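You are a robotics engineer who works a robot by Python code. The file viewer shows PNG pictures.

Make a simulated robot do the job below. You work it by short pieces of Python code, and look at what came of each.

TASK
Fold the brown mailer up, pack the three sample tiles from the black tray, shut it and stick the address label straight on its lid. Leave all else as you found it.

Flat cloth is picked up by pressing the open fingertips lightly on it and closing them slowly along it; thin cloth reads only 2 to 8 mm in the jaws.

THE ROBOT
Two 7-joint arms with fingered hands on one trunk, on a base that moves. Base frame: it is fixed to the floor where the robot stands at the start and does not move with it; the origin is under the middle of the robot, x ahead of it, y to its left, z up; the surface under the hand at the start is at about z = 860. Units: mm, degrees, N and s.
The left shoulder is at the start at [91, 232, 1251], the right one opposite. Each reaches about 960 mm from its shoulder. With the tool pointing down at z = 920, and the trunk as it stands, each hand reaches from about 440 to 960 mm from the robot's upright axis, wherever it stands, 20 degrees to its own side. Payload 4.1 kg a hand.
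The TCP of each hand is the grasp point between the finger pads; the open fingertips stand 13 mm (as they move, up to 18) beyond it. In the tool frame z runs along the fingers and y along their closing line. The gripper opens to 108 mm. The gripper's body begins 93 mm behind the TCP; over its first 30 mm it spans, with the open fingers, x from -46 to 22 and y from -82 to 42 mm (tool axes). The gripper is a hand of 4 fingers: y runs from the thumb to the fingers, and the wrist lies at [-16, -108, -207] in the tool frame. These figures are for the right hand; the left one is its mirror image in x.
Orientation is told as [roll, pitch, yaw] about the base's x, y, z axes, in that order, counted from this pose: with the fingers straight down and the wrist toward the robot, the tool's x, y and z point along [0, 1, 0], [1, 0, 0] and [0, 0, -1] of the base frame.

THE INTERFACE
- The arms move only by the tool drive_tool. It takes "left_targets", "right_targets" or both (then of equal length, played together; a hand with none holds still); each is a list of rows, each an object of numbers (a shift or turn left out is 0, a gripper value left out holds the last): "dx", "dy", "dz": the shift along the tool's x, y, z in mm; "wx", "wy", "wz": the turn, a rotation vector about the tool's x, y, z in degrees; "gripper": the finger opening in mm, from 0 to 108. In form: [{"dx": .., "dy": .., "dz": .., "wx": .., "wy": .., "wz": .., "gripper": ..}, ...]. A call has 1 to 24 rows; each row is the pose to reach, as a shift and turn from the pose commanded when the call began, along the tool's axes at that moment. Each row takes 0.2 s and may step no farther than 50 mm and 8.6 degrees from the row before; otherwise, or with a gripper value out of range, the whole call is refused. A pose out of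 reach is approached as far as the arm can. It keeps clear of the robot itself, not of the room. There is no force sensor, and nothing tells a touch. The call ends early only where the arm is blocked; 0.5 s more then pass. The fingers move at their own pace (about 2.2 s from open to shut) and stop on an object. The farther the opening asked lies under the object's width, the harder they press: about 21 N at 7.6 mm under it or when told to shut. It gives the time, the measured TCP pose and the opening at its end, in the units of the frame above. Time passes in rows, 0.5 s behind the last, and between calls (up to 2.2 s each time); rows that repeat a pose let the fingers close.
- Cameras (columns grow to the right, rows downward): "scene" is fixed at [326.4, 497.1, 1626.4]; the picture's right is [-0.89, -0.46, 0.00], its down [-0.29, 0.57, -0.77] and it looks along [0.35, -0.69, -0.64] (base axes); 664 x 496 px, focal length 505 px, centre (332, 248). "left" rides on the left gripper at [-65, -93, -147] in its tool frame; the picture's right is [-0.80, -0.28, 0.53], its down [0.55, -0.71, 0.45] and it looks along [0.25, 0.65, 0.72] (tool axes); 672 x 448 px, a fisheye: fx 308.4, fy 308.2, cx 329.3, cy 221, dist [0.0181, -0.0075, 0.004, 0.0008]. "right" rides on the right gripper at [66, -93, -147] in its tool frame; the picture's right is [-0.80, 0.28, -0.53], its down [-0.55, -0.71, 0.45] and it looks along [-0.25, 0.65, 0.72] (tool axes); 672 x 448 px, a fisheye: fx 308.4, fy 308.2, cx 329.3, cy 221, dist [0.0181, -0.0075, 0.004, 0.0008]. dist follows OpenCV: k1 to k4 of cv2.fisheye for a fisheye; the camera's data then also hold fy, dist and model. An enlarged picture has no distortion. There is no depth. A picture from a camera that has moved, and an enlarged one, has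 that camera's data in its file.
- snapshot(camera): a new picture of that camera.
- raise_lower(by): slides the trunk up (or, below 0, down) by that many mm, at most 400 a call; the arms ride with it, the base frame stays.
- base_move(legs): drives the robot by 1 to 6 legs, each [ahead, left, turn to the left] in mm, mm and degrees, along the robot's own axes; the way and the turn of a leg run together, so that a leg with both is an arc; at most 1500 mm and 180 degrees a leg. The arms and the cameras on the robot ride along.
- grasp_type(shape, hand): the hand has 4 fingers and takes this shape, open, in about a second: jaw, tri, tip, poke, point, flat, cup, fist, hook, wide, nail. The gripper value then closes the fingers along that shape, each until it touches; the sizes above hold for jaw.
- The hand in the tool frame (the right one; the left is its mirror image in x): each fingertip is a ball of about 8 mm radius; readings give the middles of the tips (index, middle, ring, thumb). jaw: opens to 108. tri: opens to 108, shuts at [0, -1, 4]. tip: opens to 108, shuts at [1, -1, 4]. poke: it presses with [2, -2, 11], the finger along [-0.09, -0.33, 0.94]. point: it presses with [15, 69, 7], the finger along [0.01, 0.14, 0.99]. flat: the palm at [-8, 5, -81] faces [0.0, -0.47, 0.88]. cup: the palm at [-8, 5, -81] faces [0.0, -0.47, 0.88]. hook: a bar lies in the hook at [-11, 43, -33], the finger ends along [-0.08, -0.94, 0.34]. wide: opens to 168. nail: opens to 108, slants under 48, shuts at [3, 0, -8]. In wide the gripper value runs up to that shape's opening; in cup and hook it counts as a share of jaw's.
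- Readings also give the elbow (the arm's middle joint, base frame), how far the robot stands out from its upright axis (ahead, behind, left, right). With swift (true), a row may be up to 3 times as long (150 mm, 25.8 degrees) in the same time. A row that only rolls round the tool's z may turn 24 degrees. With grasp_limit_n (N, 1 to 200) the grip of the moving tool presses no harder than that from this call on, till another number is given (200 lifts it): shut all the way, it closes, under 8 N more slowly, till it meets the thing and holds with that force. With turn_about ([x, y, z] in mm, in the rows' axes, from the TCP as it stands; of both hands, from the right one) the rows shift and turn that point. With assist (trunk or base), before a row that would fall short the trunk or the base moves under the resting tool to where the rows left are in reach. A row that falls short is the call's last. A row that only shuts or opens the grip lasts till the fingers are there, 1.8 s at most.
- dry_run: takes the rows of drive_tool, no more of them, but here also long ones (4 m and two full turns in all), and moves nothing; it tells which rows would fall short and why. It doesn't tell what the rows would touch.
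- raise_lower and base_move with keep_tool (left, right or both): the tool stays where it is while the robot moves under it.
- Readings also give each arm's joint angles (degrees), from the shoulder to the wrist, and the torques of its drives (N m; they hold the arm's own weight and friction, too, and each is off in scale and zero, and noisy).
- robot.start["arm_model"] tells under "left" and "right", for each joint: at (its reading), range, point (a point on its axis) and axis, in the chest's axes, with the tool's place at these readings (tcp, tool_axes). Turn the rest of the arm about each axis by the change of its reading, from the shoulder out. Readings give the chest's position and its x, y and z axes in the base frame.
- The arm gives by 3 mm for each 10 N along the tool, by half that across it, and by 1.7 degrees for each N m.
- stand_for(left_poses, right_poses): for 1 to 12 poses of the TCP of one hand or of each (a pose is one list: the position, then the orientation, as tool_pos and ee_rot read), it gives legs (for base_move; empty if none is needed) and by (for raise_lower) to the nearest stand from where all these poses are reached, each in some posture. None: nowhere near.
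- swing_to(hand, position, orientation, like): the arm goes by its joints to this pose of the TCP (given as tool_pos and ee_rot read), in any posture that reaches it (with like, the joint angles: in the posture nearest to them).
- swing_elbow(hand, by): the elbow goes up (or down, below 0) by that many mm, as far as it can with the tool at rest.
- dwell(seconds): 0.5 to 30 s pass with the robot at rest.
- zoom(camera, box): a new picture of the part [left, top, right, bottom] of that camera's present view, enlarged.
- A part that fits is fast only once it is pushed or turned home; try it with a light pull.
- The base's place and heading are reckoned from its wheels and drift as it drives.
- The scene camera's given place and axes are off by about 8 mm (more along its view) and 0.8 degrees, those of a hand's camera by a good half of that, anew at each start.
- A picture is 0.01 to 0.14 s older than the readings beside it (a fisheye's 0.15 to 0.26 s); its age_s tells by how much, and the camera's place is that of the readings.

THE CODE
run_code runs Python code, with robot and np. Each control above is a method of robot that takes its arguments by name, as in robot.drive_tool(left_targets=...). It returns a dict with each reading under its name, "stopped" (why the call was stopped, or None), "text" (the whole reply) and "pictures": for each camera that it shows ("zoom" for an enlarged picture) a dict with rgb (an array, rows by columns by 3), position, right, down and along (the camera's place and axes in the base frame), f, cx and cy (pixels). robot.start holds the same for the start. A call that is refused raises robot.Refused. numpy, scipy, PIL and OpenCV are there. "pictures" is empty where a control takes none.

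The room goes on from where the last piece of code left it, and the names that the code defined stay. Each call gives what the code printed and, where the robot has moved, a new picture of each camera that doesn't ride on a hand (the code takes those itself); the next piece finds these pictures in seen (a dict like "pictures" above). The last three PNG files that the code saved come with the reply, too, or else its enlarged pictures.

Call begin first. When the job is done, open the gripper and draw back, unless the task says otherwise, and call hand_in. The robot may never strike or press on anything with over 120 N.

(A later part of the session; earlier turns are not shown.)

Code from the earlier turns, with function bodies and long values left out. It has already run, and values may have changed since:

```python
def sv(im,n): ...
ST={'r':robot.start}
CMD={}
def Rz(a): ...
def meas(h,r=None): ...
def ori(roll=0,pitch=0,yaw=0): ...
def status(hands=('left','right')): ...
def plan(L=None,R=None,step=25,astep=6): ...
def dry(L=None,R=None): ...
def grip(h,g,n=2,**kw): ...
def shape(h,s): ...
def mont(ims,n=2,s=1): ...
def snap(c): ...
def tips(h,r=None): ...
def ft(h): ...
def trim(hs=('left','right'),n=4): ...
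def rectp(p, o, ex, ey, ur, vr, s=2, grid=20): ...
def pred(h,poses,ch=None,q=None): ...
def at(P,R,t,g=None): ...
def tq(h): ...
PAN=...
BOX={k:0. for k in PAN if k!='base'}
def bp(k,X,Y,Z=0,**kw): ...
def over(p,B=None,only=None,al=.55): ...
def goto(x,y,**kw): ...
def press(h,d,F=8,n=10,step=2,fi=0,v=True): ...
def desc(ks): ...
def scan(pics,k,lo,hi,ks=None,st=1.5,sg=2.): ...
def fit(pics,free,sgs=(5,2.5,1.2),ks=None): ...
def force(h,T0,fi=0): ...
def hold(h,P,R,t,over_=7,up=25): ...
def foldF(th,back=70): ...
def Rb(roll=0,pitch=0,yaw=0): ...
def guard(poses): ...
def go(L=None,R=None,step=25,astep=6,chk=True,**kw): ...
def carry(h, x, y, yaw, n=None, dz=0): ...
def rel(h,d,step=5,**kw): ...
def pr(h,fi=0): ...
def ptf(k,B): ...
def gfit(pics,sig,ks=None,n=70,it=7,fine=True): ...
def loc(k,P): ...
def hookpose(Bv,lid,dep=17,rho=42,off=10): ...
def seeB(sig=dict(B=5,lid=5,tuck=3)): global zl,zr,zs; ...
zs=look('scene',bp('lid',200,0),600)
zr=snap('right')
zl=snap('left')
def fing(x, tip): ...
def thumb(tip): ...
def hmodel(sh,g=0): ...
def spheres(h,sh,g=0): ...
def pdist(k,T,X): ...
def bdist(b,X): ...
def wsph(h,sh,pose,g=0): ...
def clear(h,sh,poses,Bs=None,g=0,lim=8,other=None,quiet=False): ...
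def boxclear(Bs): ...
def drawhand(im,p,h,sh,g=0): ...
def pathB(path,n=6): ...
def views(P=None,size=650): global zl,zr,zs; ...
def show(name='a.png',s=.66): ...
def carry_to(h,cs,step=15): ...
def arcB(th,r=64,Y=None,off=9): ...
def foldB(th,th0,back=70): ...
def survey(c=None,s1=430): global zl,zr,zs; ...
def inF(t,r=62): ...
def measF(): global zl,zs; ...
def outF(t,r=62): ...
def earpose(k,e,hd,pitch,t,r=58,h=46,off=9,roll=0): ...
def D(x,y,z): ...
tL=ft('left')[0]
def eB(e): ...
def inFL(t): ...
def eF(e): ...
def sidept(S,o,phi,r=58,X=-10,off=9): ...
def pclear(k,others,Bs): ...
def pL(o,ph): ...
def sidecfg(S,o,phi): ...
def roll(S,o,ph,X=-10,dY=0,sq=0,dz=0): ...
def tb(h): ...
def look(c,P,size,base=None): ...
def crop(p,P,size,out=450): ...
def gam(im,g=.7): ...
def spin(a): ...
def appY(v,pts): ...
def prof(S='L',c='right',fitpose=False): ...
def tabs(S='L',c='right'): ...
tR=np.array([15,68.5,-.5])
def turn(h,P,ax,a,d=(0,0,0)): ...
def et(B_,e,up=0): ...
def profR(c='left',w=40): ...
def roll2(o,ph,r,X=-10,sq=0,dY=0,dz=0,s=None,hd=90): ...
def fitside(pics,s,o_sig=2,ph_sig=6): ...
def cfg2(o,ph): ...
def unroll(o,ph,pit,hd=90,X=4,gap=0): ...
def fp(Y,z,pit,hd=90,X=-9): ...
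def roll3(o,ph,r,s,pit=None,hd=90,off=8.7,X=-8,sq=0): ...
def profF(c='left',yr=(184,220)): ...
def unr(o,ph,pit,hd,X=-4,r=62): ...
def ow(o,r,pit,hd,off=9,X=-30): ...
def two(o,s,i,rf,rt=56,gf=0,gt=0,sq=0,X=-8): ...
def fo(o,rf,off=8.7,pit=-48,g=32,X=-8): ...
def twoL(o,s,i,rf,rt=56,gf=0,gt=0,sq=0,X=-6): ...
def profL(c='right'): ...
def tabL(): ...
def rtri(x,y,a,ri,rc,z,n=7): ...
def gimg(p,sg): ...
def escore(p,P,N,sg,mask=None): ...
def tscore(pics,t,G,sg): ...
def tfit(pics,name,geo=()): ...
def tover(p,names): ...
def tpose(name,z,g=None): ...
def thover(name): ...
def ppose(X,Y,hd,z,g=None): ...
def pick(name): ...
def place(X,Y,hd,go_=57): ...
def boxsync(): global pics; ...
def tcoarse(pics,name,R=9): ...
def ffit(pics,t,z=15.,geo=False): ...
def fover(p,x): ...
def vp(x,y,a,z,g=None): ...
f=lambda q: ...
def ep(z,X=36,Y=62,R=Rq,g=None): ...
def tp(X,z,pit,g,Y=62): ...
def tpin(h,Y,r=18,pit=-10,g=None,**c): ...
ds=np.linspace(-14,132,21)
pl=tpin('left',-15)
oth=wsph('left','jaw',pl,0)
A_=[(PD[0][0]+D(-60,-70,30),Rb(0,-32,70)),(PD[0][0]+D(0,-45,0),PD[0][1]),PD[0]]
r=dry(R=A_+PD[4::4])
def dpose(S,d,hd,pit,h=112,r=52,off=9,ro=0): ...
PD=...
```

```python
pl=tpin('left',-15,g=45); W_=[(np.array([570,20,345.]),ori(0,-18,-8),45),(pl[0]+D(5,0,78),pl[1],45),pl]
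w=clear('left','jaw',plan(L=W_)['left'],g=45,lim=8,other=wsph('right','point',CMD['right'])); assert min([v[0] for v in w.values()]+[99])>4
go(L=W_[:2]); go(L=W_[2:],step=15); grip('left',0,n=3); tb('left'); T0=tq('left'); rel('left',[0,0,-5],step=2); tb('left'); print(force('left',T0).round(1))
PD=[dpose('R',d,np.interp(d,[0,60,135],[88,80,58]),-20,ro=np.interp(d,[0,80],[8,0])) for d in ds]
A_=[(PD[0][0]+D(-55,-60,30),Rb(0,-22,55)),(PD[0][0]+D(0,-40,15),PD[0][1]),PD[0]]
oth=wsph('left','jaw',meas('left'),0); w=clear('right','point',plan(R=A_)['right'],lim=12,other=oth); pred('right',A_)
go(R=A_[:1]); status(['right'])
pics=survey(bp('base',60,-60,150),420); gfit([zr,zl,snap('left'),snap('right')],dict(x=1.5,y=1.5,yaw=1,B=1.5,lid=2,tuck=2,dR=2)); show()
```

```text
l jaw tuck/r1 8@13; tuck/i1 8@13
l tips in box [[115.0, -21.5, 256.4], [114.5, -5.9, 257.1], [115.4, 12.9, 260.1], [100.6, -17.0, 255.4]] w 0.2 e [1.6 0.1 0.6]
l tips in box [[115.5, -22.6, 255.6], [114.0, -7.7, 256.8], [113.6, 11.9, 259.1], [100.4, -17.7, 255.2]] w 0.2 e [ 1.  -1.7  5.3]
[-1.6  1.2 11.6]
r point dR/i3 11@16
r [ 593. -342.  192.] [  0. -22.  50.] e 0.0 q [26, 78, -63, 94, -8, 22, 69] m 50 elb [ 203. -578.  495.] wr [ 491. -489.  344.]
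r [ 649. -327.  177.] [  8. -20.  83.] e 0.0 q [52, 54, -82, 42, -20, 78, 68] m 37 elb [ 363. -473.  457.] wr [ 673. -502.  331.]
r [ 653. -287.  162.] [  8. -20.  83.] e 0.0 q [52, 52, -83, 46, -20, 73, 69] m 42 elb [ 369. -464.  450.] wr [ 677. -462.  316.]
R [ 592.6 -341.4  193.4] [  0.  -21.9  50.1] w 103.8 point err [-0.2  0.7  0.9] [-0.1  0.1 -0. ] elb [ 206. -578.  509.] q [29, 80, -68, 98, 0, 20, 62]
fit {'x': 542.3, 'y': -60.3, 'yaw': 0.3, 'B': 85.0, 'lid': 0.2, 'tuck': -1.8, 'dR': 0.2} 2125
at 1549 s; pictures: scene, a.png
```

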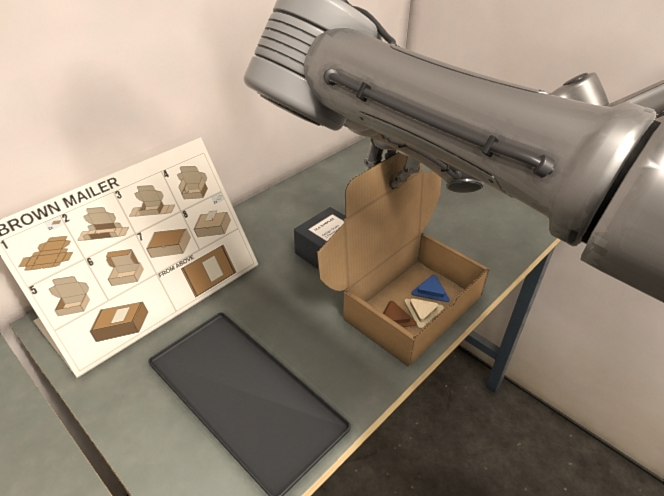

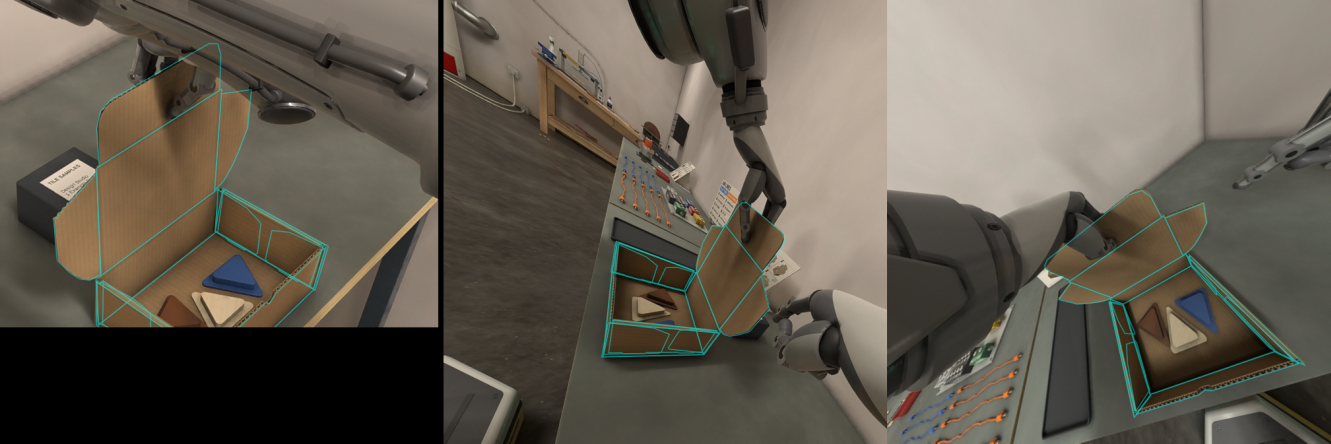

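```python
PD=[dpose('R',d,np.interp(d,[0,60,135],[84,78,58]),-20,ro=np.interp(d,[0,80],[8,0])) for d in ds]
A_=[(PD[0][0]+D(0,-35,15),PD[0][1]),PD[0]]
w=clear('right','point',plan(R=A_)['right'],lim=12,other=oth); clear('right','point',PD,[dict(dR=max(d,0)) for d in ds],lim=10,other=oth); pred('right',A_)
go(R=A_,step=15); status(['right']); assert np.linalg.norm(meas('right')[0]-CMD['right'][0])<5
for a,b_ in [(1,8),(8,15),(15,21)]:
    ok=go(R=PD[a:b_],step=10); print(ds[b_-1].round(),'tip',loc('base',tips('right')[0]).round(1),ft('right')[0],'e',(meas('right')[0]-CMD['right'][0]).round(1))
    BOX['dR']=ds[b_-1]; pics=survey(bp('base',60,-60,150),420); gfit([zr,zl,snap('left'),zs],dict(x=2,y=2,yaw=1.5,lid=1.5,dR=5))
    if not ok or np.linalg.norm(ft('right')[0]-tR)>12 or abs(BOX['dR']-ds[b_-1])>12: break
    PD=[dpose('R',d,np.interp(d,[0,60,135],[84,78,58]),-20,ro=np.interp(d,[0,80],[8,0])) for d in ds]
show()
```

```text
r point dR/i3 12@7
r point dR/i2 -0@2; dR/i3 -0@2
r [ 670. -323.  178.] [  8. -20.  84.] e 0.0 q [56, 49, -88, 33, -16, 83, 66] m 31 elb [ 388. -446.  452.] wr [ 698. -498.  331.]
r [ 670. -288.  163.] [  8. -20.  84.] e 0.0 q [55, 49, -86, 38, -17, 77, 67] m 36 elb [ 388. -442.  446.] wr [ 698. -463.  316.]
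R [ 670.9 -288.6  163.1] [  7.9 -19.6  84.3] w 103.8 point err [ 0.8 -0.4  0. ] [-0.4 -0.1 -0. ] elb [ 388. -451.  463.] q [57, 51, -94, 43, -11, 74, 65]
37.0 tip [  74. -164.  189.] [14.9 67.3  0.3] e [ 0.4 -0.8 -1.4]
fit {'x': 531.3, 'y': -48.5, 'yaw': -5.8, 'lid': -3.9, 'dR': 47.7} 1539
88.0 tip [  54.3 -131.4  194.6] [15.4 64.4  1.2] e [ 0.6 -2.4  0.9]
fit {'x': 520.7, 'y': -46.2, 'yaw': -17.0, 'lid': -4.9, 'dR': 81.1} 445
132.0 tip [ 63.3 -89.8 195.5] [15.  67.4  0.2] e [-0.5 -1.6  0.5]
fit {'x': 511.5, 'y': -6.5, 'yaw': -18.2, 'lid': -14.0, 'dR': 155.4} 1201
at 1560 s; pictures: scene, a.png
```

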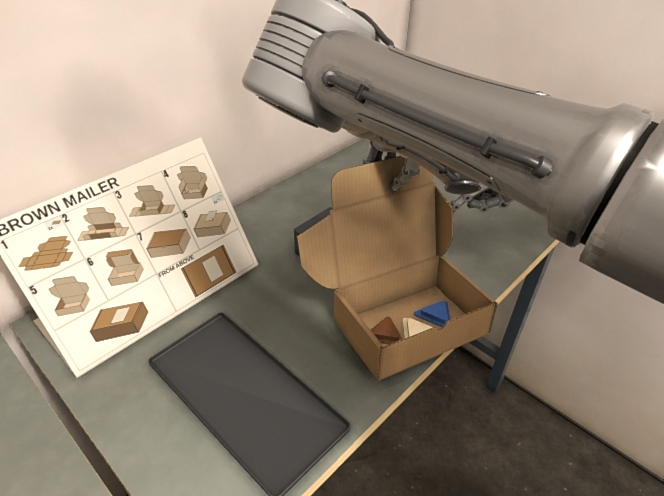

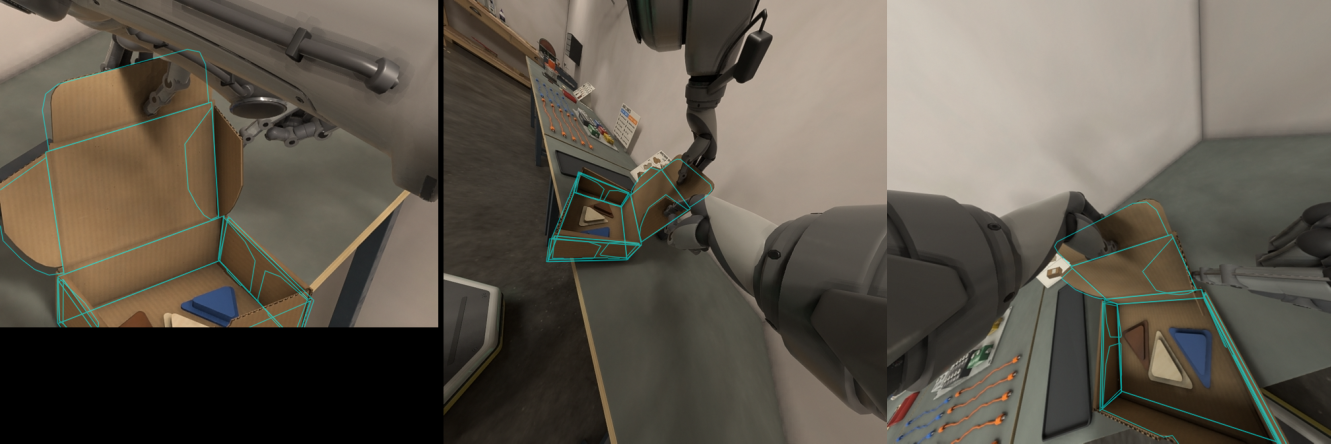

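```python
go(R=[CMD['right'][0]+D(-5,-25,0),CMD['right'][0]+D(-20,-85,20)],step=10)
rel('left',[0,0,4],step=2); grip('left',45,n=2)
go(L=[CMD['left'][0]+[3,0,80]],step=15); go(L=[(np.array([540,60,330.]),ori(0,-20,-15))])
BOX.update(dR=50,lid=-5,tuck=0,B=84)
pics=survey(bp('base',30,0,110),520); P4=[zr,zl,snap('left'),snap('right'),zs]
gfit(P4,dict(x=5,y=5,yaw=3,B=2,lid=4,tuck=4,dR=8)); gfit(P4,dict(x=1.5,y=1.5,yaw=1,B=1.5,lid=2,tuck=2,dR=3,F=1.5)); show(); status()
```

```text
Traceback (most recent call last):
  File "code211", line 1, in <module>
    go(R=[CMD['right'][0]+D(-5,-25,0),CMD['right'][0]+D(-20,-85,20)],step=10)
    ~~^^^^^^^^^^^^^^^^^^^^^^^^^^^^^^^^^^^^^^^^^^^^^^^^^^^^^^^^^^^^^^^^^^^^^^^
  File "code41", line 11, in go
    if R and chk and (len(P['right'])>1): guard(P['right'])
                                          ~~~~~^^^^^^^^^^^^
  File "code41", line 8, in guard
    if worst<ELB: raise RuntimeError('right elbow would reach y=%.0f'%worst)
                  ^^^^^^^^^^^^^^^^^^^^^^^^^^^^^^^^^^^^^^^^^^^^^^^^^^^^^^^^^^
RuntimeError: right elbow would reach y=-590
at 1560 s; pictures: none, as the robot has not moved
```

```python
status(['right'])
W_=[CMD['right'][0]+[0,-25,0],CMD['right'][0]+[25,-70,10]]; pred('right',[(w,CMD['right'][1]) for w in W_])
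go(R=W_,step=10)
rel('left',[0,0,4],step=2); grip('left',45,n=2)
go(L=[CMD['left'][0]+[3,0,80]],step=15); go(L=[(np.array([540,60,330.]),ori(0,-20,-15))])
BOX.update(dR=50,lid=-5,tuck=0,B=84)
pics=survey(bp('base',30,0,110),520); P4=[zr,zl,snap('left'),snap('right'),zs]
gfit(P4,dict(x=5,y=5,yaw=3,B=2,lid=4,tuck=4,dR=8)); gfit(P4,dict(x=1.5,y=1.5,yaw=1,B=1.5,lid=2,tuck=2,dR=3,F=1.5)); show(); status()
```

```text
R [ 517.5 -203.9  173.7] [  0.  -19.9  41.6] w 103.6 point err [-0.5 -1.6  0.5] [-0.1  0.1 -0.2] elb [ 186. -570.  446.] q [19, 72, -64, 121, -13, -17, 70]
r [ 518. -227.  173.] [  0. -20.  42.] e 0.0 q [11, 71, -54, 122, 6, -16, 48] m 22 elb [ 158. -568.  432.] wr [ 400. -354.  331.]
r [ 543. -272.  183.] [  0. -20.  42.] e 0.0 q [15, 76, -56, 117, 10, -7, 50] m 27 elb [ 169. -579.  470.] wr [ 425. -399.  341.]
fit {'x': 529.4, 'y': -48.8, 'yaw': -5.0, 'B': 84.8, 'lid': -3.6, 'tuck': 1.1, 'dR': 35.4} 2761
fit {'x': 529.4, 'y': -48.7, 'yaw': -5.0, 'B': 80.6, 'lid': 3.0, 'tuck': -2.3, 'dR': 55.6, 'F': 93.0} 2977
L [541.3  58.  331.9] [  0.  -19.7 -14.9] w 44.5 jaw err [ 1.3 -2.   1.9] [0.1 0.3 0.1] elb [468. 405. 646.] q [93, 46, -120, 142, 5, -83, 127]
R [ 543.3 -273.8  182.4] [  0.  -19.9  41.9] w 0.0 point err [ 0.4 -1.5 -0.8] [-0.1  0.1  0.1] elb [ 173. -583.  478.] q [17, 77, -59, 114, -9, -4, 69]
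at 1569 s; pictures: scene, a.png
```

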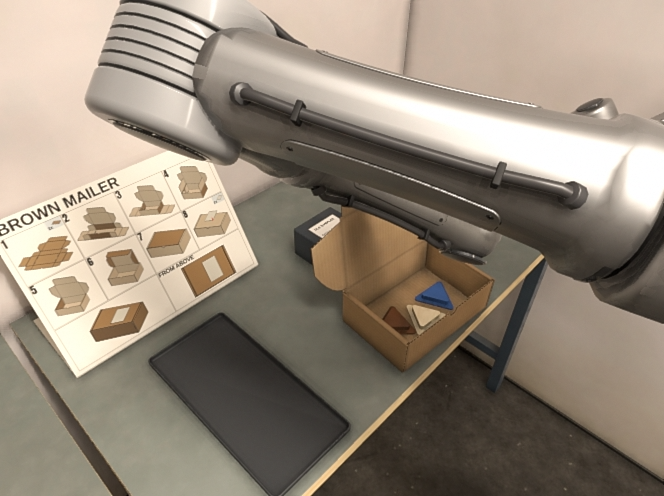

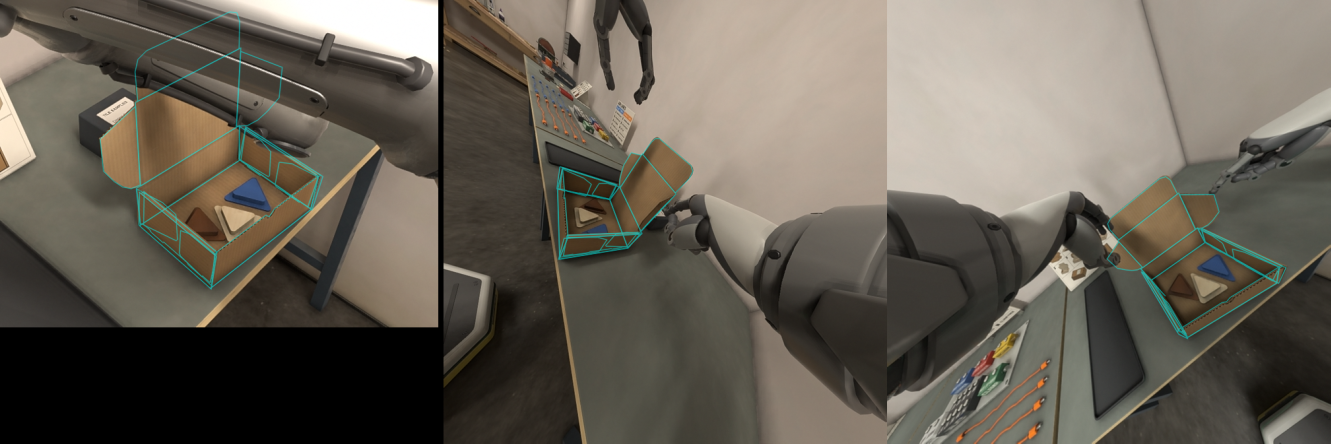

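```python
import inspect
print(BOX)
status()
survey(bp('base',80,0,40),560)
```

```text
{'F': 92.95701532606397, 'B': 80.56316698226252, 'lid': 3.0213650710472812, 'tuck': -2.255397706866354, 'eFL': 94.55840973427536, 'eBL': 99.74262884427189, 'oL': 89, 'sL': 80, 'iL': 101, 'dL': 0, 'eFR': 90.65824941014401, 'eBR': 94.69019731081207, 'oR': 89.02971989204286, 'sR': 80, 'iR': 101, 'dR': 55.57934031944761, 'x': 529.42644537876, 'y': -48.701851055444614, 'yaw': -5.014489911931307, 'z': 1.0, 'tilt': 0}
L [541.3  58.  331.9] [  0.  -19.7 -14.9] w 44.5 jaw err [ 1.3 -2.   1.9] [0.1 0.3 0.1] elb [468. 405. 646.] q [93, 46, -120, 142, 5, -83, 127]
R [ 543.3 -273.8  182.4] [  0.  -19.9  41.9] w 0.0 point err [ 0.4 -1.5 -0.8] [-0.1  0.1  0.1] elb [ 173. -583.  478.] q [17, 77, -59, 114, -9, -4, 69]
at 1570 s; pictures: scene, 2341_zoom.png, 2343_zoom.png, 2345_zoom.png
```

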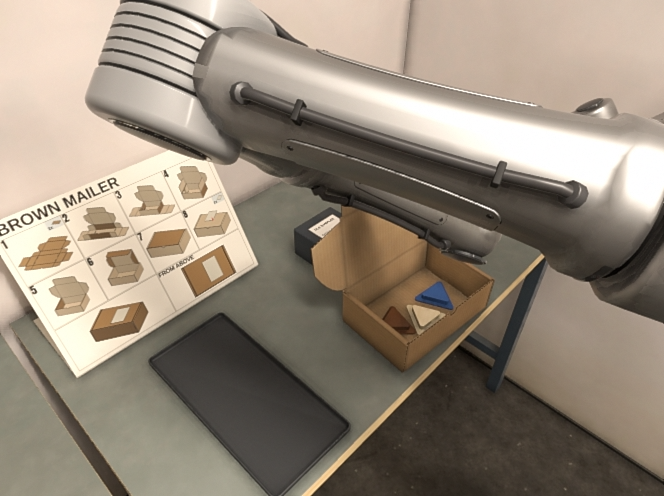

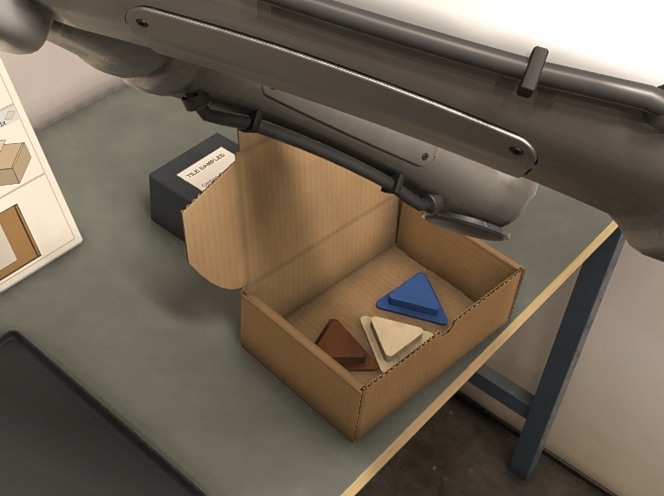

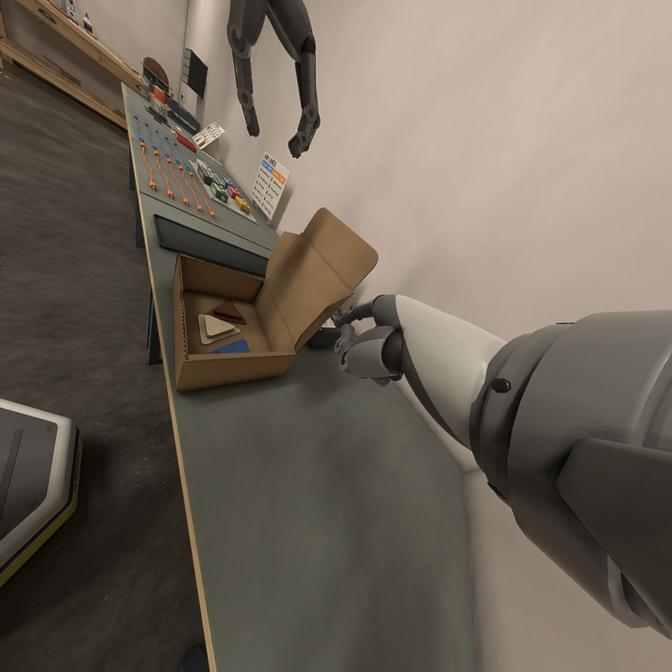

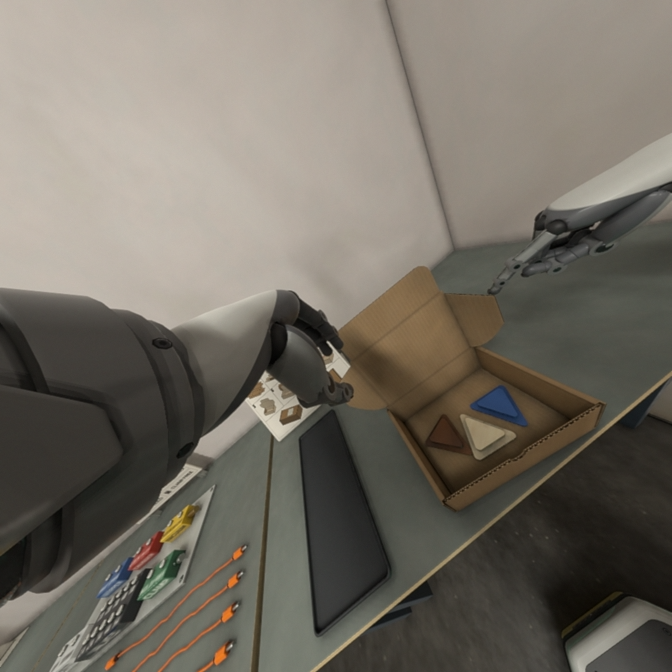

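```python
import dis,io
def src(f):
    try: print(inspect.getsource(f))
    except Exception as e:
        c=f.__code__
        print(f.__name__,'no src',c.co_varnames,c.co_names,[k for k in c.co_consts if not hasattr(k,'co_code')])
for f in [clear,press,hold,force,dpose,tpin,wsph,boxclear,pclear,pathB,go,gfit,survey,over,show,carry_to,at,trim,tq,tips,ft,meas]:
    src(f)
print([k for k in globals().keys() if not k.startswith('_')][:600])
sv(over(zl),'a.png')
```

```text
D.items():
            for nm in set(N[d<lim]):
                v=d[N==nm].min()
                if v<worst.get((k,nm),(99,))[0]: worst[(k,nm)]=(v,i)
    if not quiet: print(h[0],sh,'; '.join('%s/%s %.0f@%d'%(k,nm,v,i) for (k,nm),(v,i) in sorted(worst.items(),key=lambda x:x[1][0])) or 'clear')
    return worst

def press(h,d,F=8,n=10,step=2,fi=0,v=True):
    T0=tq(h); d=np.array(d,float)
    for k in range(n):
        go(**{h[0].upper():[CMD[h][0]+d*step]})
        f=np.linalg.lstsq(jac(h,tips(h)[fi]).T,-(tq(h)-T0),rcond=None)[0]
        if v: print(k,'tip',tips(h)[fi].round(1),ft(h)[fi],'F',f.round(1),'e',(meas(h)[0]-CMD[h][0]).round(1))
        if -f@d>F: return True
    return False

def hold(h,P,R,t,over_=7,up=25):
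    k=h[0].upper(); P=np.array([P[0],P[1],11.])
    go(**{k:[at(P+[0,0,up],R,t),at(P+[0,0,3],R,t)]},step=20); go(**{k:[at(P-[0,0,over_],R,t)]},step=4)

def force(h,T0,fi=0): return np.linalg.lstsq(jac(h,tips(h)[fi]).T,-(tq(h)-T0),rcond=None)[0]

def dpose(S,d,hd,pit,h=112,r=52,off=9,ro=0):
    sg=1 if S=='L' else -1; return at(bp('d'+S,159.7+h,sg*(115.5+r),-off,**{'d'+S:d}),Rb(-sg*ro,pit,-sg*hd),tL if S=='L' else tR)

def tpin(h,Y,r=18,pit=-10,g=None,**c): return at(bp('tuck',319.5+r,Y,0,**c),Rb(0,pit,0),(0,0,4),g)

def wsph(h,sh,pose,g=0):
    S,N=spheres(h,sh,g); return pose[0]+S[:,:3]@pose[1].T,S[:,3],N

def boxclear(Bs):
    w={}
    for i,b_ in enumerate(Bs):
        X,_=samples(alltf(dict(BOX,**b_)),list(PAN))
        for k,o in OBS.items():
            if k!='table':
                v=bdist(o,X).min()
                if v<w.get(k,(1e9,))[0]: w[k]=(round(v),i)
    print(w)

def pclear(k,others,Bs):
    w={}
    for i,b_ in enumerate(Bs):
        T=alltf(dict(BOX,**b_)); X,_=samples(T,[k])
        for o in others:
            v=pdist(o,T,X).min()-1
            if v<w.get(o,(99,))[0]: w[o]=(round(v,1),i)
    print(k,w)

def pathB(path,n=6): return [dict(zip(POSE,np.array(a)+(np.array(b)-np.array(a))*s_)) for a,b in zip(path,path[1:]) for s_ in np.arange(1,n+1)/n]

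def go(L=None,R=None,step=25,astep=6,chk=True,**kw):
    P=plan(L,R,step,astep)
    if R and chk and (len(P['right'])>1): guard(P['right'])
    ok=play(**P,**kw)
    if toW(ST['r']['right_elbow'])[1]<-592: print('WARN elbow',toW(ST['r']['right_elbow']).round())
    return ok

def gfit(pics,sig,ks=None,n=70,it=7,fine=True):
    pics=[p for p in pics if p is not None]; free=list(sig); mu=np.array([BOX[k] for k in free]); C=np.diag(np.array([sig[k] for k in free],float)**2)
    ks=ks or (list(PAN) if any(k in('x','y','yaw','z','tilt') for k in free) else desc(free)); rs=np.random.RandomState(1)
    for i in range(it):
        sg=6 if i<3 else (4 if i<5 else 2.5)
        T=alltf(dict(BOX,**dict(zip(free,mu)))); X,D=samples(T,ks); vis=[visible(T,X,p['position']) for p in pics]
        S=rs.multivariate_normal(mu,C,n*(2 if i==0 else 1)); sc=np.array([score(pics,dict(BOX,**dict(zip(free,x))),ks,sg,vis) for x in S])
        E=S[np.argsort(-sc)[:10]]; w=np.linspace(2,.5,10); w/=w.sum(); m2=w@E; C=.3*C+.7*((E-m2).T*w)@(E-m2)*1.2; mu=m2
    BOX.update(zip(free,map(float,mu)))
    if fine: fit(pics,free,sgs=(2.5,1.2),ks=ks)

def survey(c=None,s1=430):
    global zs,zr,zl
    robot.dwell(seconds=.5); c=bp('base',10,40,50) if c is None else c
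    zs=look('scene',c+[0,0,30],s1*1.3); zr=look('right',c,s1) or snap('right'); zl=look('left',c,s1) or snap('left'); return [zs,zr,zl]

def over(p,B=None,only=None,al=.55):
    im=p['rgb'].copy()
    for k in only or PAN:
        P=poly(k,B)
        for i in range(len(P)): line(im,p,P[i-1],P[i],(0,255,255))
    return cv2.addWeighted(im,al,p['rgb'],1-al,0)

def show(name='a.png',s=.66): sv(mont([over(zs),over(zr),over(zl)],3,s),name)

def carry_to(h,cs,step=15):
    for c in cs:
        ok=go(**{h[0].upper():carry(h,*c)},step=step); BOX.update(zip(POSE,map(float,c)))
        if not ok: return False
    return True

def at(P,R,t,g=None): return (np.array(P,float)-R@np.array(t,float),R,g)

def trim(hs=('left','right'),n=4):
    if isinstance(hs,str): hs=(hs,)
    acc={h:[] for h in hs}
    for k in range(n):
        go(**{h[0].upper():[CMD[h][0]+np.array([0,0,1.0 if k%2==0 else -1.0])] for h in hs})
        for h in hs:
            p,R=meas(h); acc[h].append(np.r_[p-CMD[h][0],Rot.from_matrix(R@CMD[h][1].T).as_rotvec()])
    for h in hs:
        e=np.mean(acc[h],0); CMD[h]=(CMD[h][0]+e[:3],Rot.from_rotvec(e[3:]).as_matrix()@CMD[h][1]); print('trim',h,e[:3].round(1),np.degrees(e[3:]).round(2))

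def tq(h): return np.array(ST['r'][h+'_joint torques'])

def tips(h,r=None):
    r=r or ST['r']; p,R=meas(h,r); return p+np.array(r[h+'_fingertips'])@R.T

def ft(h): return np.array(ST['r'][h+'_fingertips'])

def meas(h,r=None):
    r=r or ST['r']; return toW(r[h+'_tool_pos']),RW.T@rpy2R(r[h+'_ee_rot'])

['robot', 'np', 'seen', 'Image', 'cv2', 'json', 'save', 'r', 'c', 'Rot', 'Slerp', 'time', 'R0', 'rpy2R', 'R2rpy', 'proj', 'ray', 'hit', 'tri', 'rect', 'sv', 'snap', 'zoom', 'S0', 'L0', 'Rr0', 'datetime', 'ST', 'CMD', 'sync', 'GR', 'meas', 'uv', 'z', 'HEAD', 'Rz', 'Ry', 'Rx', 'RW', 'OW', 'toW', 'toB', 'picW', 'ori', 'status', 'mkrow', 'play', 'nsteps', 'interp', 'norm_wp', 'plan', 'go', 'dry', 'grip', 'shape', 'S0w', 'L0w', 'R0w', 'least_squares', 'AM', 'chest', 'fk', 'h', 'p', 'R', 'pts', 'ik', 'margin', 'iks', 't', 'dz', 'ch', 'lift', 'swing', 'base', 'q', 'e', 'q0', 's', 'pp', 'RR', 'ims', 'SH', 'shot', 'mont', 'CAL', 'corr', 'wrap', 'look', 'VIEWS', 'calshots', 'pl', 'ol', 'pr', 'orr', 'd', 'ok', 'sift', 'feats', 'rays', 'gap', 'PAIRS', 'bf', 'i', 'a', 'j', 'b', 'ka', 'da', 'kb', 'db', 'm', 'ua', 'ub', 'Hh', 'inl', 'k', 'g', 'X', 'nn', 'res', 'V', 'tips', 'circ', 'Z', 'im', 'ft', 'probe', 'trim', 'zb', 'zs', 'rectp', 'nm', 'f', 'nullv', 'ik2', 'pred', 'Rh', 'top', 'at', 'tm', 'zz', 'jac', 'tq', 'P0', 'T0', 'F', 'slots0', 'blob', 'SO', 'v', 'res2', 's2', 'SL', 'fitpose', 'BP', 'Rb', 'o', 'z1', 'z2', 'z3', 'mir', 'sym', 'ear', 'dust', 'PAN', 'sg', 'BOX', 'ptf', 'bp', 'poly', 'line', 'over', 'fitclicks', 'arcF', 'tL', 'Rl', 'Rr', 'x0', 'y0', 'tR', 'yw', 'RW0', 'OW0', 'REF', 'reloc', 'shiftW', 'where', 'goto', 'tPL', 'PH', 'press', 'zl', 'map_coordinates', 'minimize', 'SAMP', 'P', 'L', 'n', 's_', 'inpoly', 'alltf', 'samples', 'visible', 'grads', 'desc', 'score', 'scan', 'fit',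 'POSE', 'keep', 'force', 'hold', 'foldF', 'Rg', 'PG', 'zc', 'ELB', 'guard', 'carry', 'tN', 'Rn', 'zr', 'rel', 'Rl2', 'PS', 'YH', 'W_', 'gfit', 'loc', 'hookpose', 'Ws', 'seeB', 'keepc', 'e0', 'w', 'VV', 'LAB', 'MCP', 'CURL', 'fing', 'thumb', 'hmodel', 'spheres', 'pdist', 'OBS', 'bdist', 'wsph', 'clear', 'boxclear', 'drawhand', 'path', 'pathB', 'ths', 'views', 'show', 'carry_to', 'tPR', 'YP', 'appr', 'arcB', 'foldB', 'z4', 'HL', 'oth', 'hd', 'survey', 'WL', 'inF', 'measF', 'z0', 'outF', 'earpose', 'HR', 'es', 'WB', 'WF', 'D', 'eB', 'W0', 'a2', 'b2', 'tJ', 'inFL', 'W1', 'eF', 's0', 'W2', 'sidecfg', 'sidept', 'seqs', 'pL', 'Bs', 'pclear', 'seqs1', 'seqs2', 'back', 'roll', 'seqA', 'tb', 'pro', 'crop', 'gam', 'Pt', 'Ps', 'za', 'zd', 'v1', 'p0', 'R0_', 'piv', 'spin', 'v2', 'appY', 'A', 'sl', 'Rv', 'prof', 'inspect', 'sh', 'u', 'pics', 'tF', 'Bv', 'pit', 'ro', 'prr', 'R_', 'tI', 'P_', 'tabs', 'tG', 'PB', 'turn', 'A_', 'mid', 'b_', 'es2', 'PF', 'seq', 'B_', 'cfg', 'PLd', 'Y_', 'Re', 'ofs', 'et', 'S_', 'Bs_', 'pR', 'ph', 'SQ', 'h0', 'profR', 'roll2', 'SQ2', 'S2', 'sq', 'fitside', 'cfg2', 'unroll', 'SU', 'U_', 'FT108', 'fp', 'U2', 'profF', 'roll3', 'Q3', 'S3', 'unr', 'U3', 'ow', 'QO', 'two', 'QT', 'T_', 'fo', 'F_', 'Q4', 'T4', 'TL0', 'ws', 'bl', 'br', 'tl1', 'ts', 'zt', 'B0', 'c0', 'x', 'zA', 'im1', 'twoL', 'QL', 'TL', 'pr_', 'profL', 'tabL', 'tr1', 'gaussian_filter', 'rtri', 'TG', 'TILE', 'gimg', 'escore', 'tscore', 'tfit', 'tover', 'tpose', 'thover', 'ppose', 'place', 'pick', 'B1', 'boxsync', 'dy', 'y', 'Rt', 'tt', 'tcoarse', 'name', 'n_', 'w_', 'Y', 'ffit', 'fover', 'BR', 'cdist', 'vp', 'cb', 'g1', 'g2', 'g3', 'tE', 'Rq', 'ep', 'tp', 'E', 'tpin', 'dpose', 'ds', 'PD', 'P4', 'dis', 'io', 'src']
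at 1570 s; pictures: a.png
```

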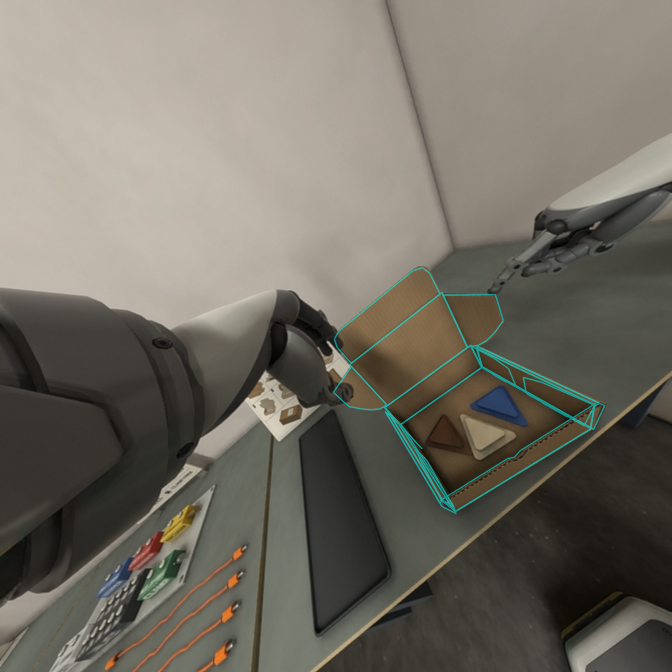

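```python
zl=look('left',bp('base',0,0,20),330)
Rb0=Rb(0,0,0)
ex=Rz(BOX['yaw'])@np.array([0,-1,0.]) if False else (bp('base',0,-1,0)-bp('base',0,0,0)); ey=bp('base',-1,0,0)-bp('base',0,0,0)
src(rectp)
im=rectp(zl,bp('base',0,0,2),ex,ey,(-130,130),(-90,90),3,20)
sv(im,'a.png')
```

```text
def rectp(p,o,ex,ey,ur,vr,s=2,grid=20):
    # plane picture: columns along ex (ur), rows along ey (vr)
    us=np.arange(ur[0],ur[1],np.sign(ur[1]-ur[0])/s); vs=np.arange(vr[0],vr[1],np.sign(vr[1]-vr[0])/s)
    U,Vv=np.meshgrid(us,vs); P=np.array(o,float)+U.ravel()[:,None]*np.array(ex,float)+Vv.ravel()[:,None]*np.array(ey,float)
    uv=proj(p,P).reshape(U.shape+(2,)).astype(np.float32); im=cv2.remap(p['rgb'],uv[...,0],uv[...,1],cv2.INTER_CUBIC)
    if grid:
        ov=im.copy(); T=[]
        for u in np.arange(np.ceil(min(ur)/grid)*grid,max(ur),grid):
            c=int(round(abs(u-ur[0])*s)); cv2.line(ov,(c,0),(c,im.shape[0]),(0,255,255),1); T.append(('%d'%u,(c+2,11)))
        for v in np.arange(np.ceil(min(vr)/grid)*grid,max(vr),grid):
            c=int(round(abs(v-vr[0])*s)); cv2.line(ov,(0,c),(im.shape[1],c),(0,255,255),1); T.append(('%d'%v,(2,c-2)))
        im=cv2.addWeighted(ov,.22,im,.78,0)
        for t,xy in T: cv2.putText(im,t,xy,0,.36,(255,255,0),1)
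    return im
at 1570 s; pictures: a.png
```

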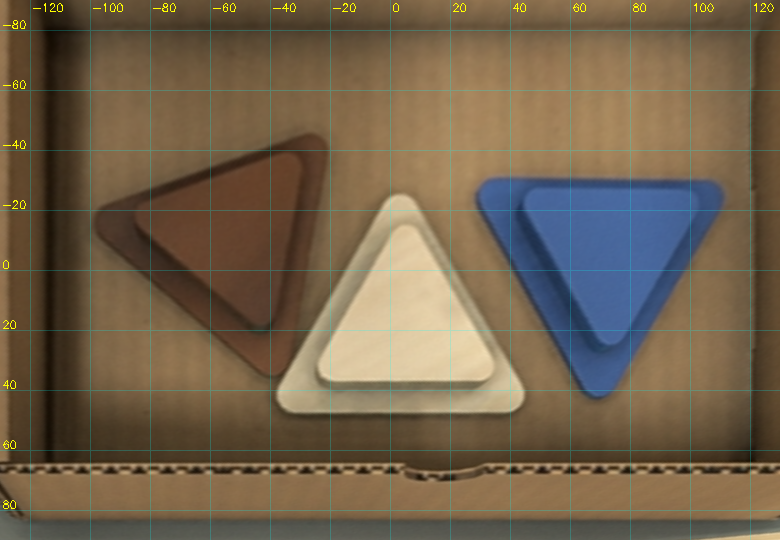

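```python
print(ds)
PH_=at(bp('base',-19,0,17+8),Rb(0,-3,-20),(0,0,4),14)
pred('left',[(PH_[0]+[0,0,120],PH_[1]),PH_])
clear('left','jaw',[PH_],g=14,lim=25)
oth=wsph('left','jaw',PH_,14)
dd=[35,50,65,80,95,110,125,135]
PD=[dpose('R',d,np.interp(d,[0,60,135],[84,78,58]),-20,h=100,r=52,ro=np.interp(d,[0,135],[8,0])) for d in dd]
pred('right',PD)
clear('right','point',PD,[dict(dR=d) for d in dd],lim=15,other=oth)
clear('left','jaw',[PH_]*len(dd),[dict(dR=d) for d in dd],g=14,lim=30)
print(PAN['dR']); print(PAN['tuck']); print(PAN['lid'])
sv(over(zl),'a.png')
```

```text
[-14.   -6.7   0.6   7.9  15.2  22.5  29.8  37.1  44.4  51.7  59.   66.3
  73.6  80.9  88.2  95.5 102.8 110.1 117.4 124.7 132. ]
l [510. -47. 150.] [  0.  -3. -25.] e 0.0 q [29, 17, -67, 114, 0, -84, 56] m 30 elb [305. 324. 252.] wr [409.  18. 351.]
l [510. -47.  30.] [  0.  -3. -25.] e 0.0 q [19, 13, -66, 97, -9, -65, 53] m 36 elb [240. 309. 218.] wr [409.  18. 231.]
l jaw F/t1 13@0; F/t2 15@0; base/t3 16@0; base/i3 17@0; base/m3 17@0; table/t3 18@0; table/i3 19@0; table/m3 19@0; base/r3 21@0; table/r3 23@0
r [ 596. -284.  155.] [  6. -20.  75.] e 0.0 q [42, 64, -75, 71, -23, 53, 73] m 62 elb [ 296. -528.  458.] wr [ 590. -459.  310.]
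r [ 584. -276.  156.] [  5. -20.  74.] e 0.0 q [39, 66, -74, 77, -23, 48, 74] m 67 elb [ 282. -537.  462.] wr [ 569. -450.  312.]
r [ 573. -265.  158.] [  4. -20.  72.] e 0.0 q [38, 68, -73, 83, -23, 41, 74] m 61 elb [ 269. -545.  466.] wr [ 548. -438.  313.]
r [ 563. -251.  159.] [  3. -20.  68.] e 0.0 q [36, 70, -74, 90, -21, 32, 75] m 54 elb [ 257. -553.  470.] wr [ 523. -421.  315.]
r [ 557. -237.  159.] [  2. -20.  64.] e 0.0 q [35, 71, -75, 97, -18, 23, 73] m 47 elb [ 251. -557.  475.] wr [ 503. -402.  316.]
r [ 554. -222.  159.] [  1. -20.  60.] e 0.0 q [36, 72, -78, 103, -10, 13, 67] m 41 elb [ 250. -559.  479.] wr [ 486. -382.  316.]
r [ 555. -208.  159.] [  1. -20.  56.] e 0.0 q [35, 72, -78, 109, 3, 3, 55] m 35 elb [ 247. -558.  473.] wr [ 473. -361.  316.]
r [ 558. -199.  159.] [  0. -20.  53.] e 0.0 q [31, 70, -73, 113, 12, -4, 46] m 31 elb [ 240. -556.  458.] wr [ 467. -347.  316.]
r point dR/i3 -0@0; dR/i2 2@0; dR/i1 14@0
l jaw F/t1 13@0; F/t2 15@0; base/t3 16@0; base/i3 17@0; base/m3 17@0; table/t3 18@0; table/i3 19@0; table/m3 19@0; base/r3 21@0; table/r3 23@0
('lid', (0, -115.5), (0, -1), [(162, -115.5), (166, -135), (180, -152), (200, -167), (230, -184.5), (289, -184.5), (313, -115.5)])
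('lid', (319.5, 0), (1, 0), [(319.5, 111), (368, 111), (385, 104), (392, 87), (392, -87), (385, -104), (368, -111), (319.5, -111)])
('B', (159.7, 0), (1, 0), [(159.7, 115.5), (319.5, 115.5), (319.5, -115.5), (159.7, -115.5)])
at 1570 s; pictures: a.png
```

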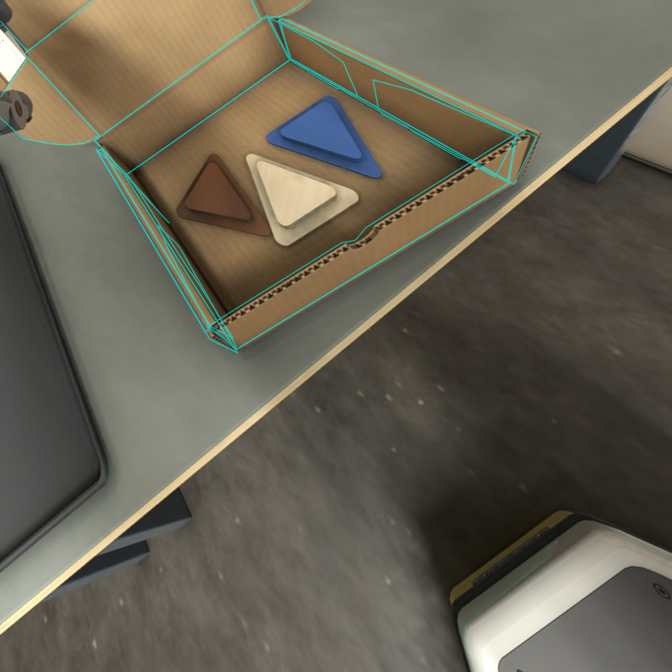

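```python
p,R,_=PH_
path=[(p+[-10,0,230],R,14),(p+[0,0,120],R,14),(p+[0,0,12],R,14)]
P=plan(L=path); clear('left','jaw',P['left'],g=14,lim=14,other=wsph('right','point',CMD['right']))
go(L=path); trim('left'); status(('left',)); print(tips('left').round(1))
zl=look('left',bp('base',-19,0,20),200); zr=look('right',bp('base',-19,0,20),300)
print([loc('base',t).round(1) for t in tips('left')])
sv(mont([over(zl),over(zr)],2,.8),'a.png')
```

```text
l jaw clear
trim left [ 0.9  0.5 -0.5] [ 0.27 -0.13  0.01]
L [509.8 -47.   40.2] [  0.3  -3.  -25. ] w 15.0 jaw err [-1.4 -0.5 -1.3] [ 0. -0. -0.] elb [472. 282. 444.] q [71, 19, -124, 102, 4, -61, 123]
[[519.  -60.6  36.7]
 [527.3 -43.7  37.4]
 [535.  -28.4  41. ]
 [496.1 -39.9  36. ]]
[array([ -9.3, -12.8,  35.7]), array([-2.6,  4.8, 36.4]), array([ 3.8, 20.7, 40. ]), array([-34. ,   5.9,  35. ])]
at 1575 s; pictures: scene, a.png
```

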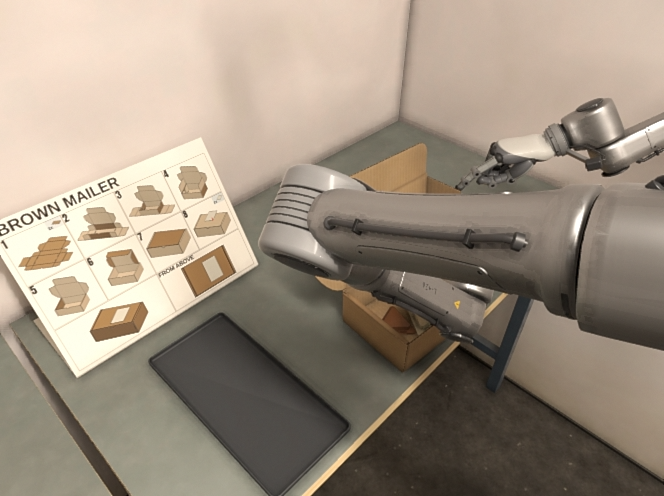

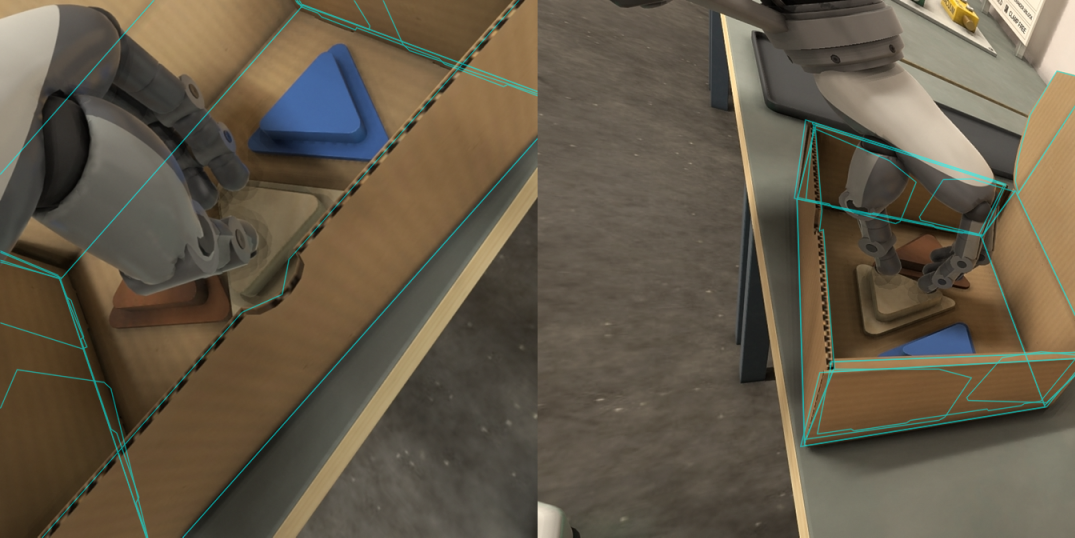

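```python
grip('left',9); rel('left',[-1,0.5,-7])
T0L=tq('left')
press('left',[0,0,-1],F=24,n=9,step=2,fi=1)
survey(bp('base',70,-80,130),360)
gfit([zs,zr,zl],dict(dR=12,lid=3,B=2))
print({k:round(BOX[k],1) for k in ['dR','lid','B']}); show()
```

```text
0 tip [525.5 -41.1  29.1] [ 9.9 11.8  4.3] F [-1.6  2.2  3.8] e [0.1 0.9 0.2]
1 tip [525.6 -41.3  28.5] [ 9.9 11.8  4.3] F [-1.5  2.2  4.8] e [0.3 0.7 1.6]
2 tip [525.9 -41.7  28.3] [ 9.9 11.8  4.3] F [-2.5  3.4 10.5] e [0.6 0.3 3.5]
3 tip [526.3 -41.5  29.3] [ 9.9 11.8  4.3] F [-4.2  5.6 18.5] e [1.  0.5 6.5]
4 tip [526.5 -41.6  28.8] [ 9.9 11.8  4.3] F [-4.   5.  18.8] e [1.2 0.4 8. ]
5 tip [525.3 -41.1  27.1] [ 9.9 11.8  4.3] F [-3.9  4.7 19.4] e [0.  0.9 8.3]
6 tip [526.8 -42.6  28.3] [ 9.9 11.8  4.3] F [-5.6  8.1 29.6] e [ 1.5 -0.6 11.5]
fit {'dR': 66.3, 'lid': 1.2, 'B': 81.8} 398
{'dR': 66.3, 'lid': 1.2, 'B': 81.8}
at 1581 s; pictures: scene, a.png
```

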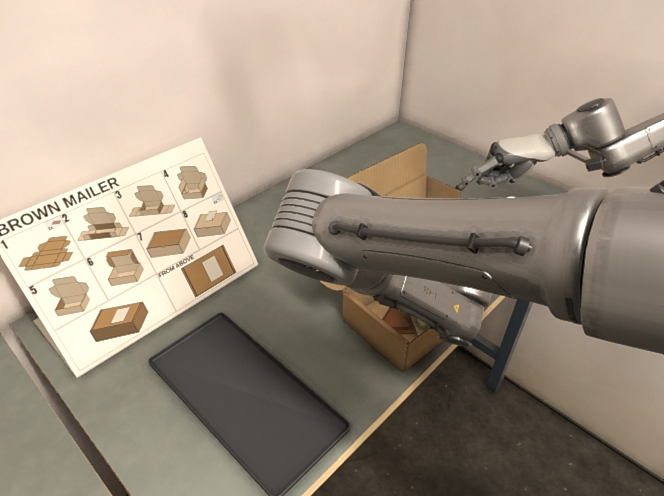

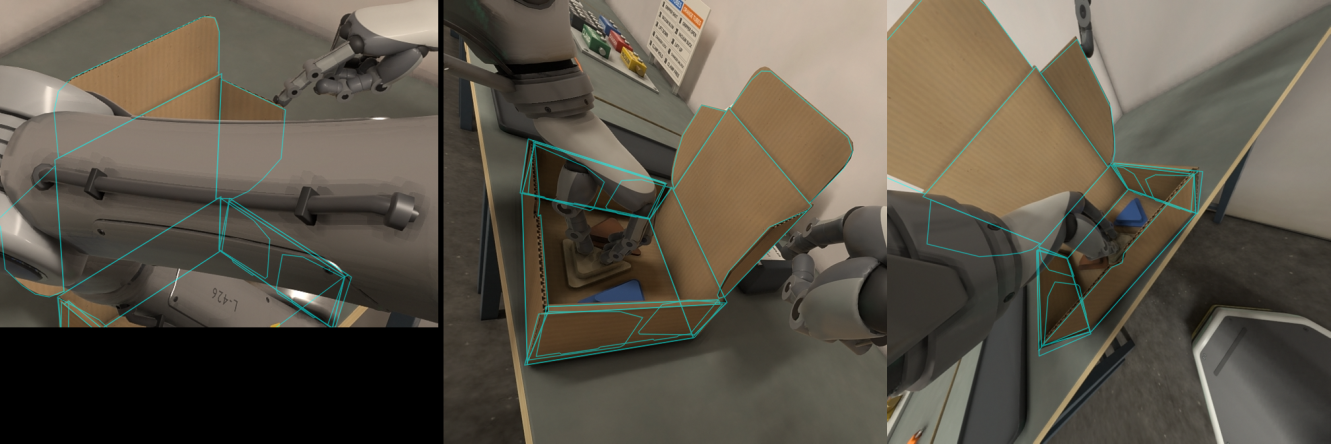

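```python
def dR_(d,h=75,r=52,off=9): return dpose('R',d,np.interp(d,[0,60,135],[84,78,58]),-20,h=h,r=r,off=off,ro=np.interp(d,[0,135],[8,0]))
oth=wsph('left','jaw',meas('left'),9)
dd=[50,65,80,95,110,125]
PD=[dR_(d) for d in dd]
clear('right','point',PD,[dict(dR=max(d,66)) for d in dd],lim=15,other=oth)
P=plan(R=[dR_(45,h=110),PD[0]]); clear('right','point',P['right'],lim=12,other=oth)
go(R=[dR_(45,h=110),PD[0]]); trim('right'); T0R=tq('right')
for d in [66,80,95,110,122]:
    go(R=[dR_(d)],step=6); print(d,force('right',T0R).round(1),(meas('right')[0]-CMD['right'][0]).round(1))
BOX['dR']=120
survey(bp('base',70,-80,130),360)
gfit([zs,zr,zl],dict(dR=8,lid=5,B=2,x=2,y=2,yaw=1))
show()
```

```text
r point dR/i3 0@2; dR/i2 5@2
r point clear
trim right [-0.2 -0.8  0.3] [-0.03  0.27  0.08]
66 [-0.1 -1.3  1.6] [-0.7 -0.7  0.7]
80 [ 1.8 -1.2  1.1] [ 0.7 -0.3 -0. ]
95 [ 2.8 -2.5  1.4] [-0.7  0.5 -0.6]
110 [ 3.  -3.2  1.5] [ 1.7  0.1 -0.8]
122 [ 3.8 -3.5  0.8] [ 1.9 -1.2 -0.6]
fit {'dR': 122.2, 'lid': -0.0, 'B': 81.2, 'x': 530.2, 'y': -48.7, 'yaw': -5.2} 920
at 1592 s; pictures: scene, a.png
```

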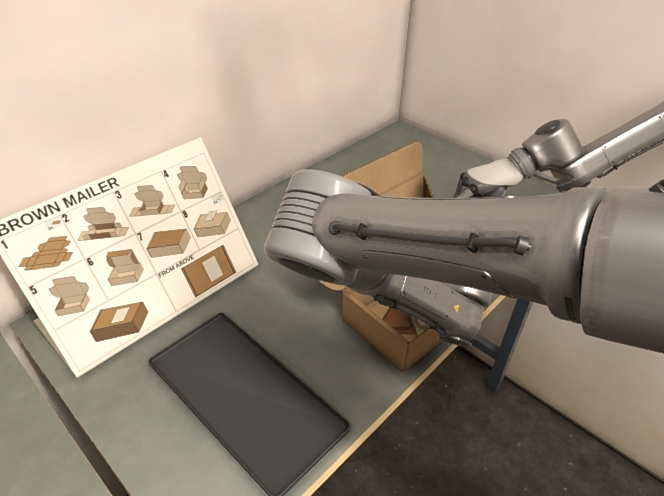

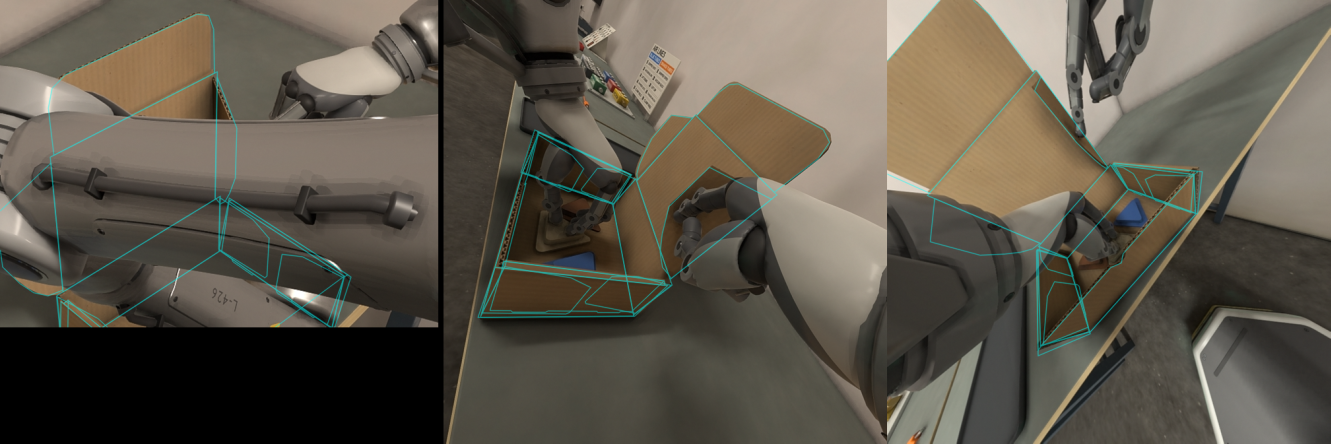

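```python
go(R=[dR_(132)],step=5); robot.dwell(seconds=.5)
go(R=[dR_(d) for d in (120,105,90,75,62)],step=8)
BOX['dR']=92
survey(bp('base',70,-80,130),360)
gfit([zs,zr,zl],dict(dR=8,lid=4,B=2))
show()
```

```text
fit {'dR': 90.7, 'lid': -4.1, 'B': 82.8} 398
at 1596 s; pictures: scene, a.png
```

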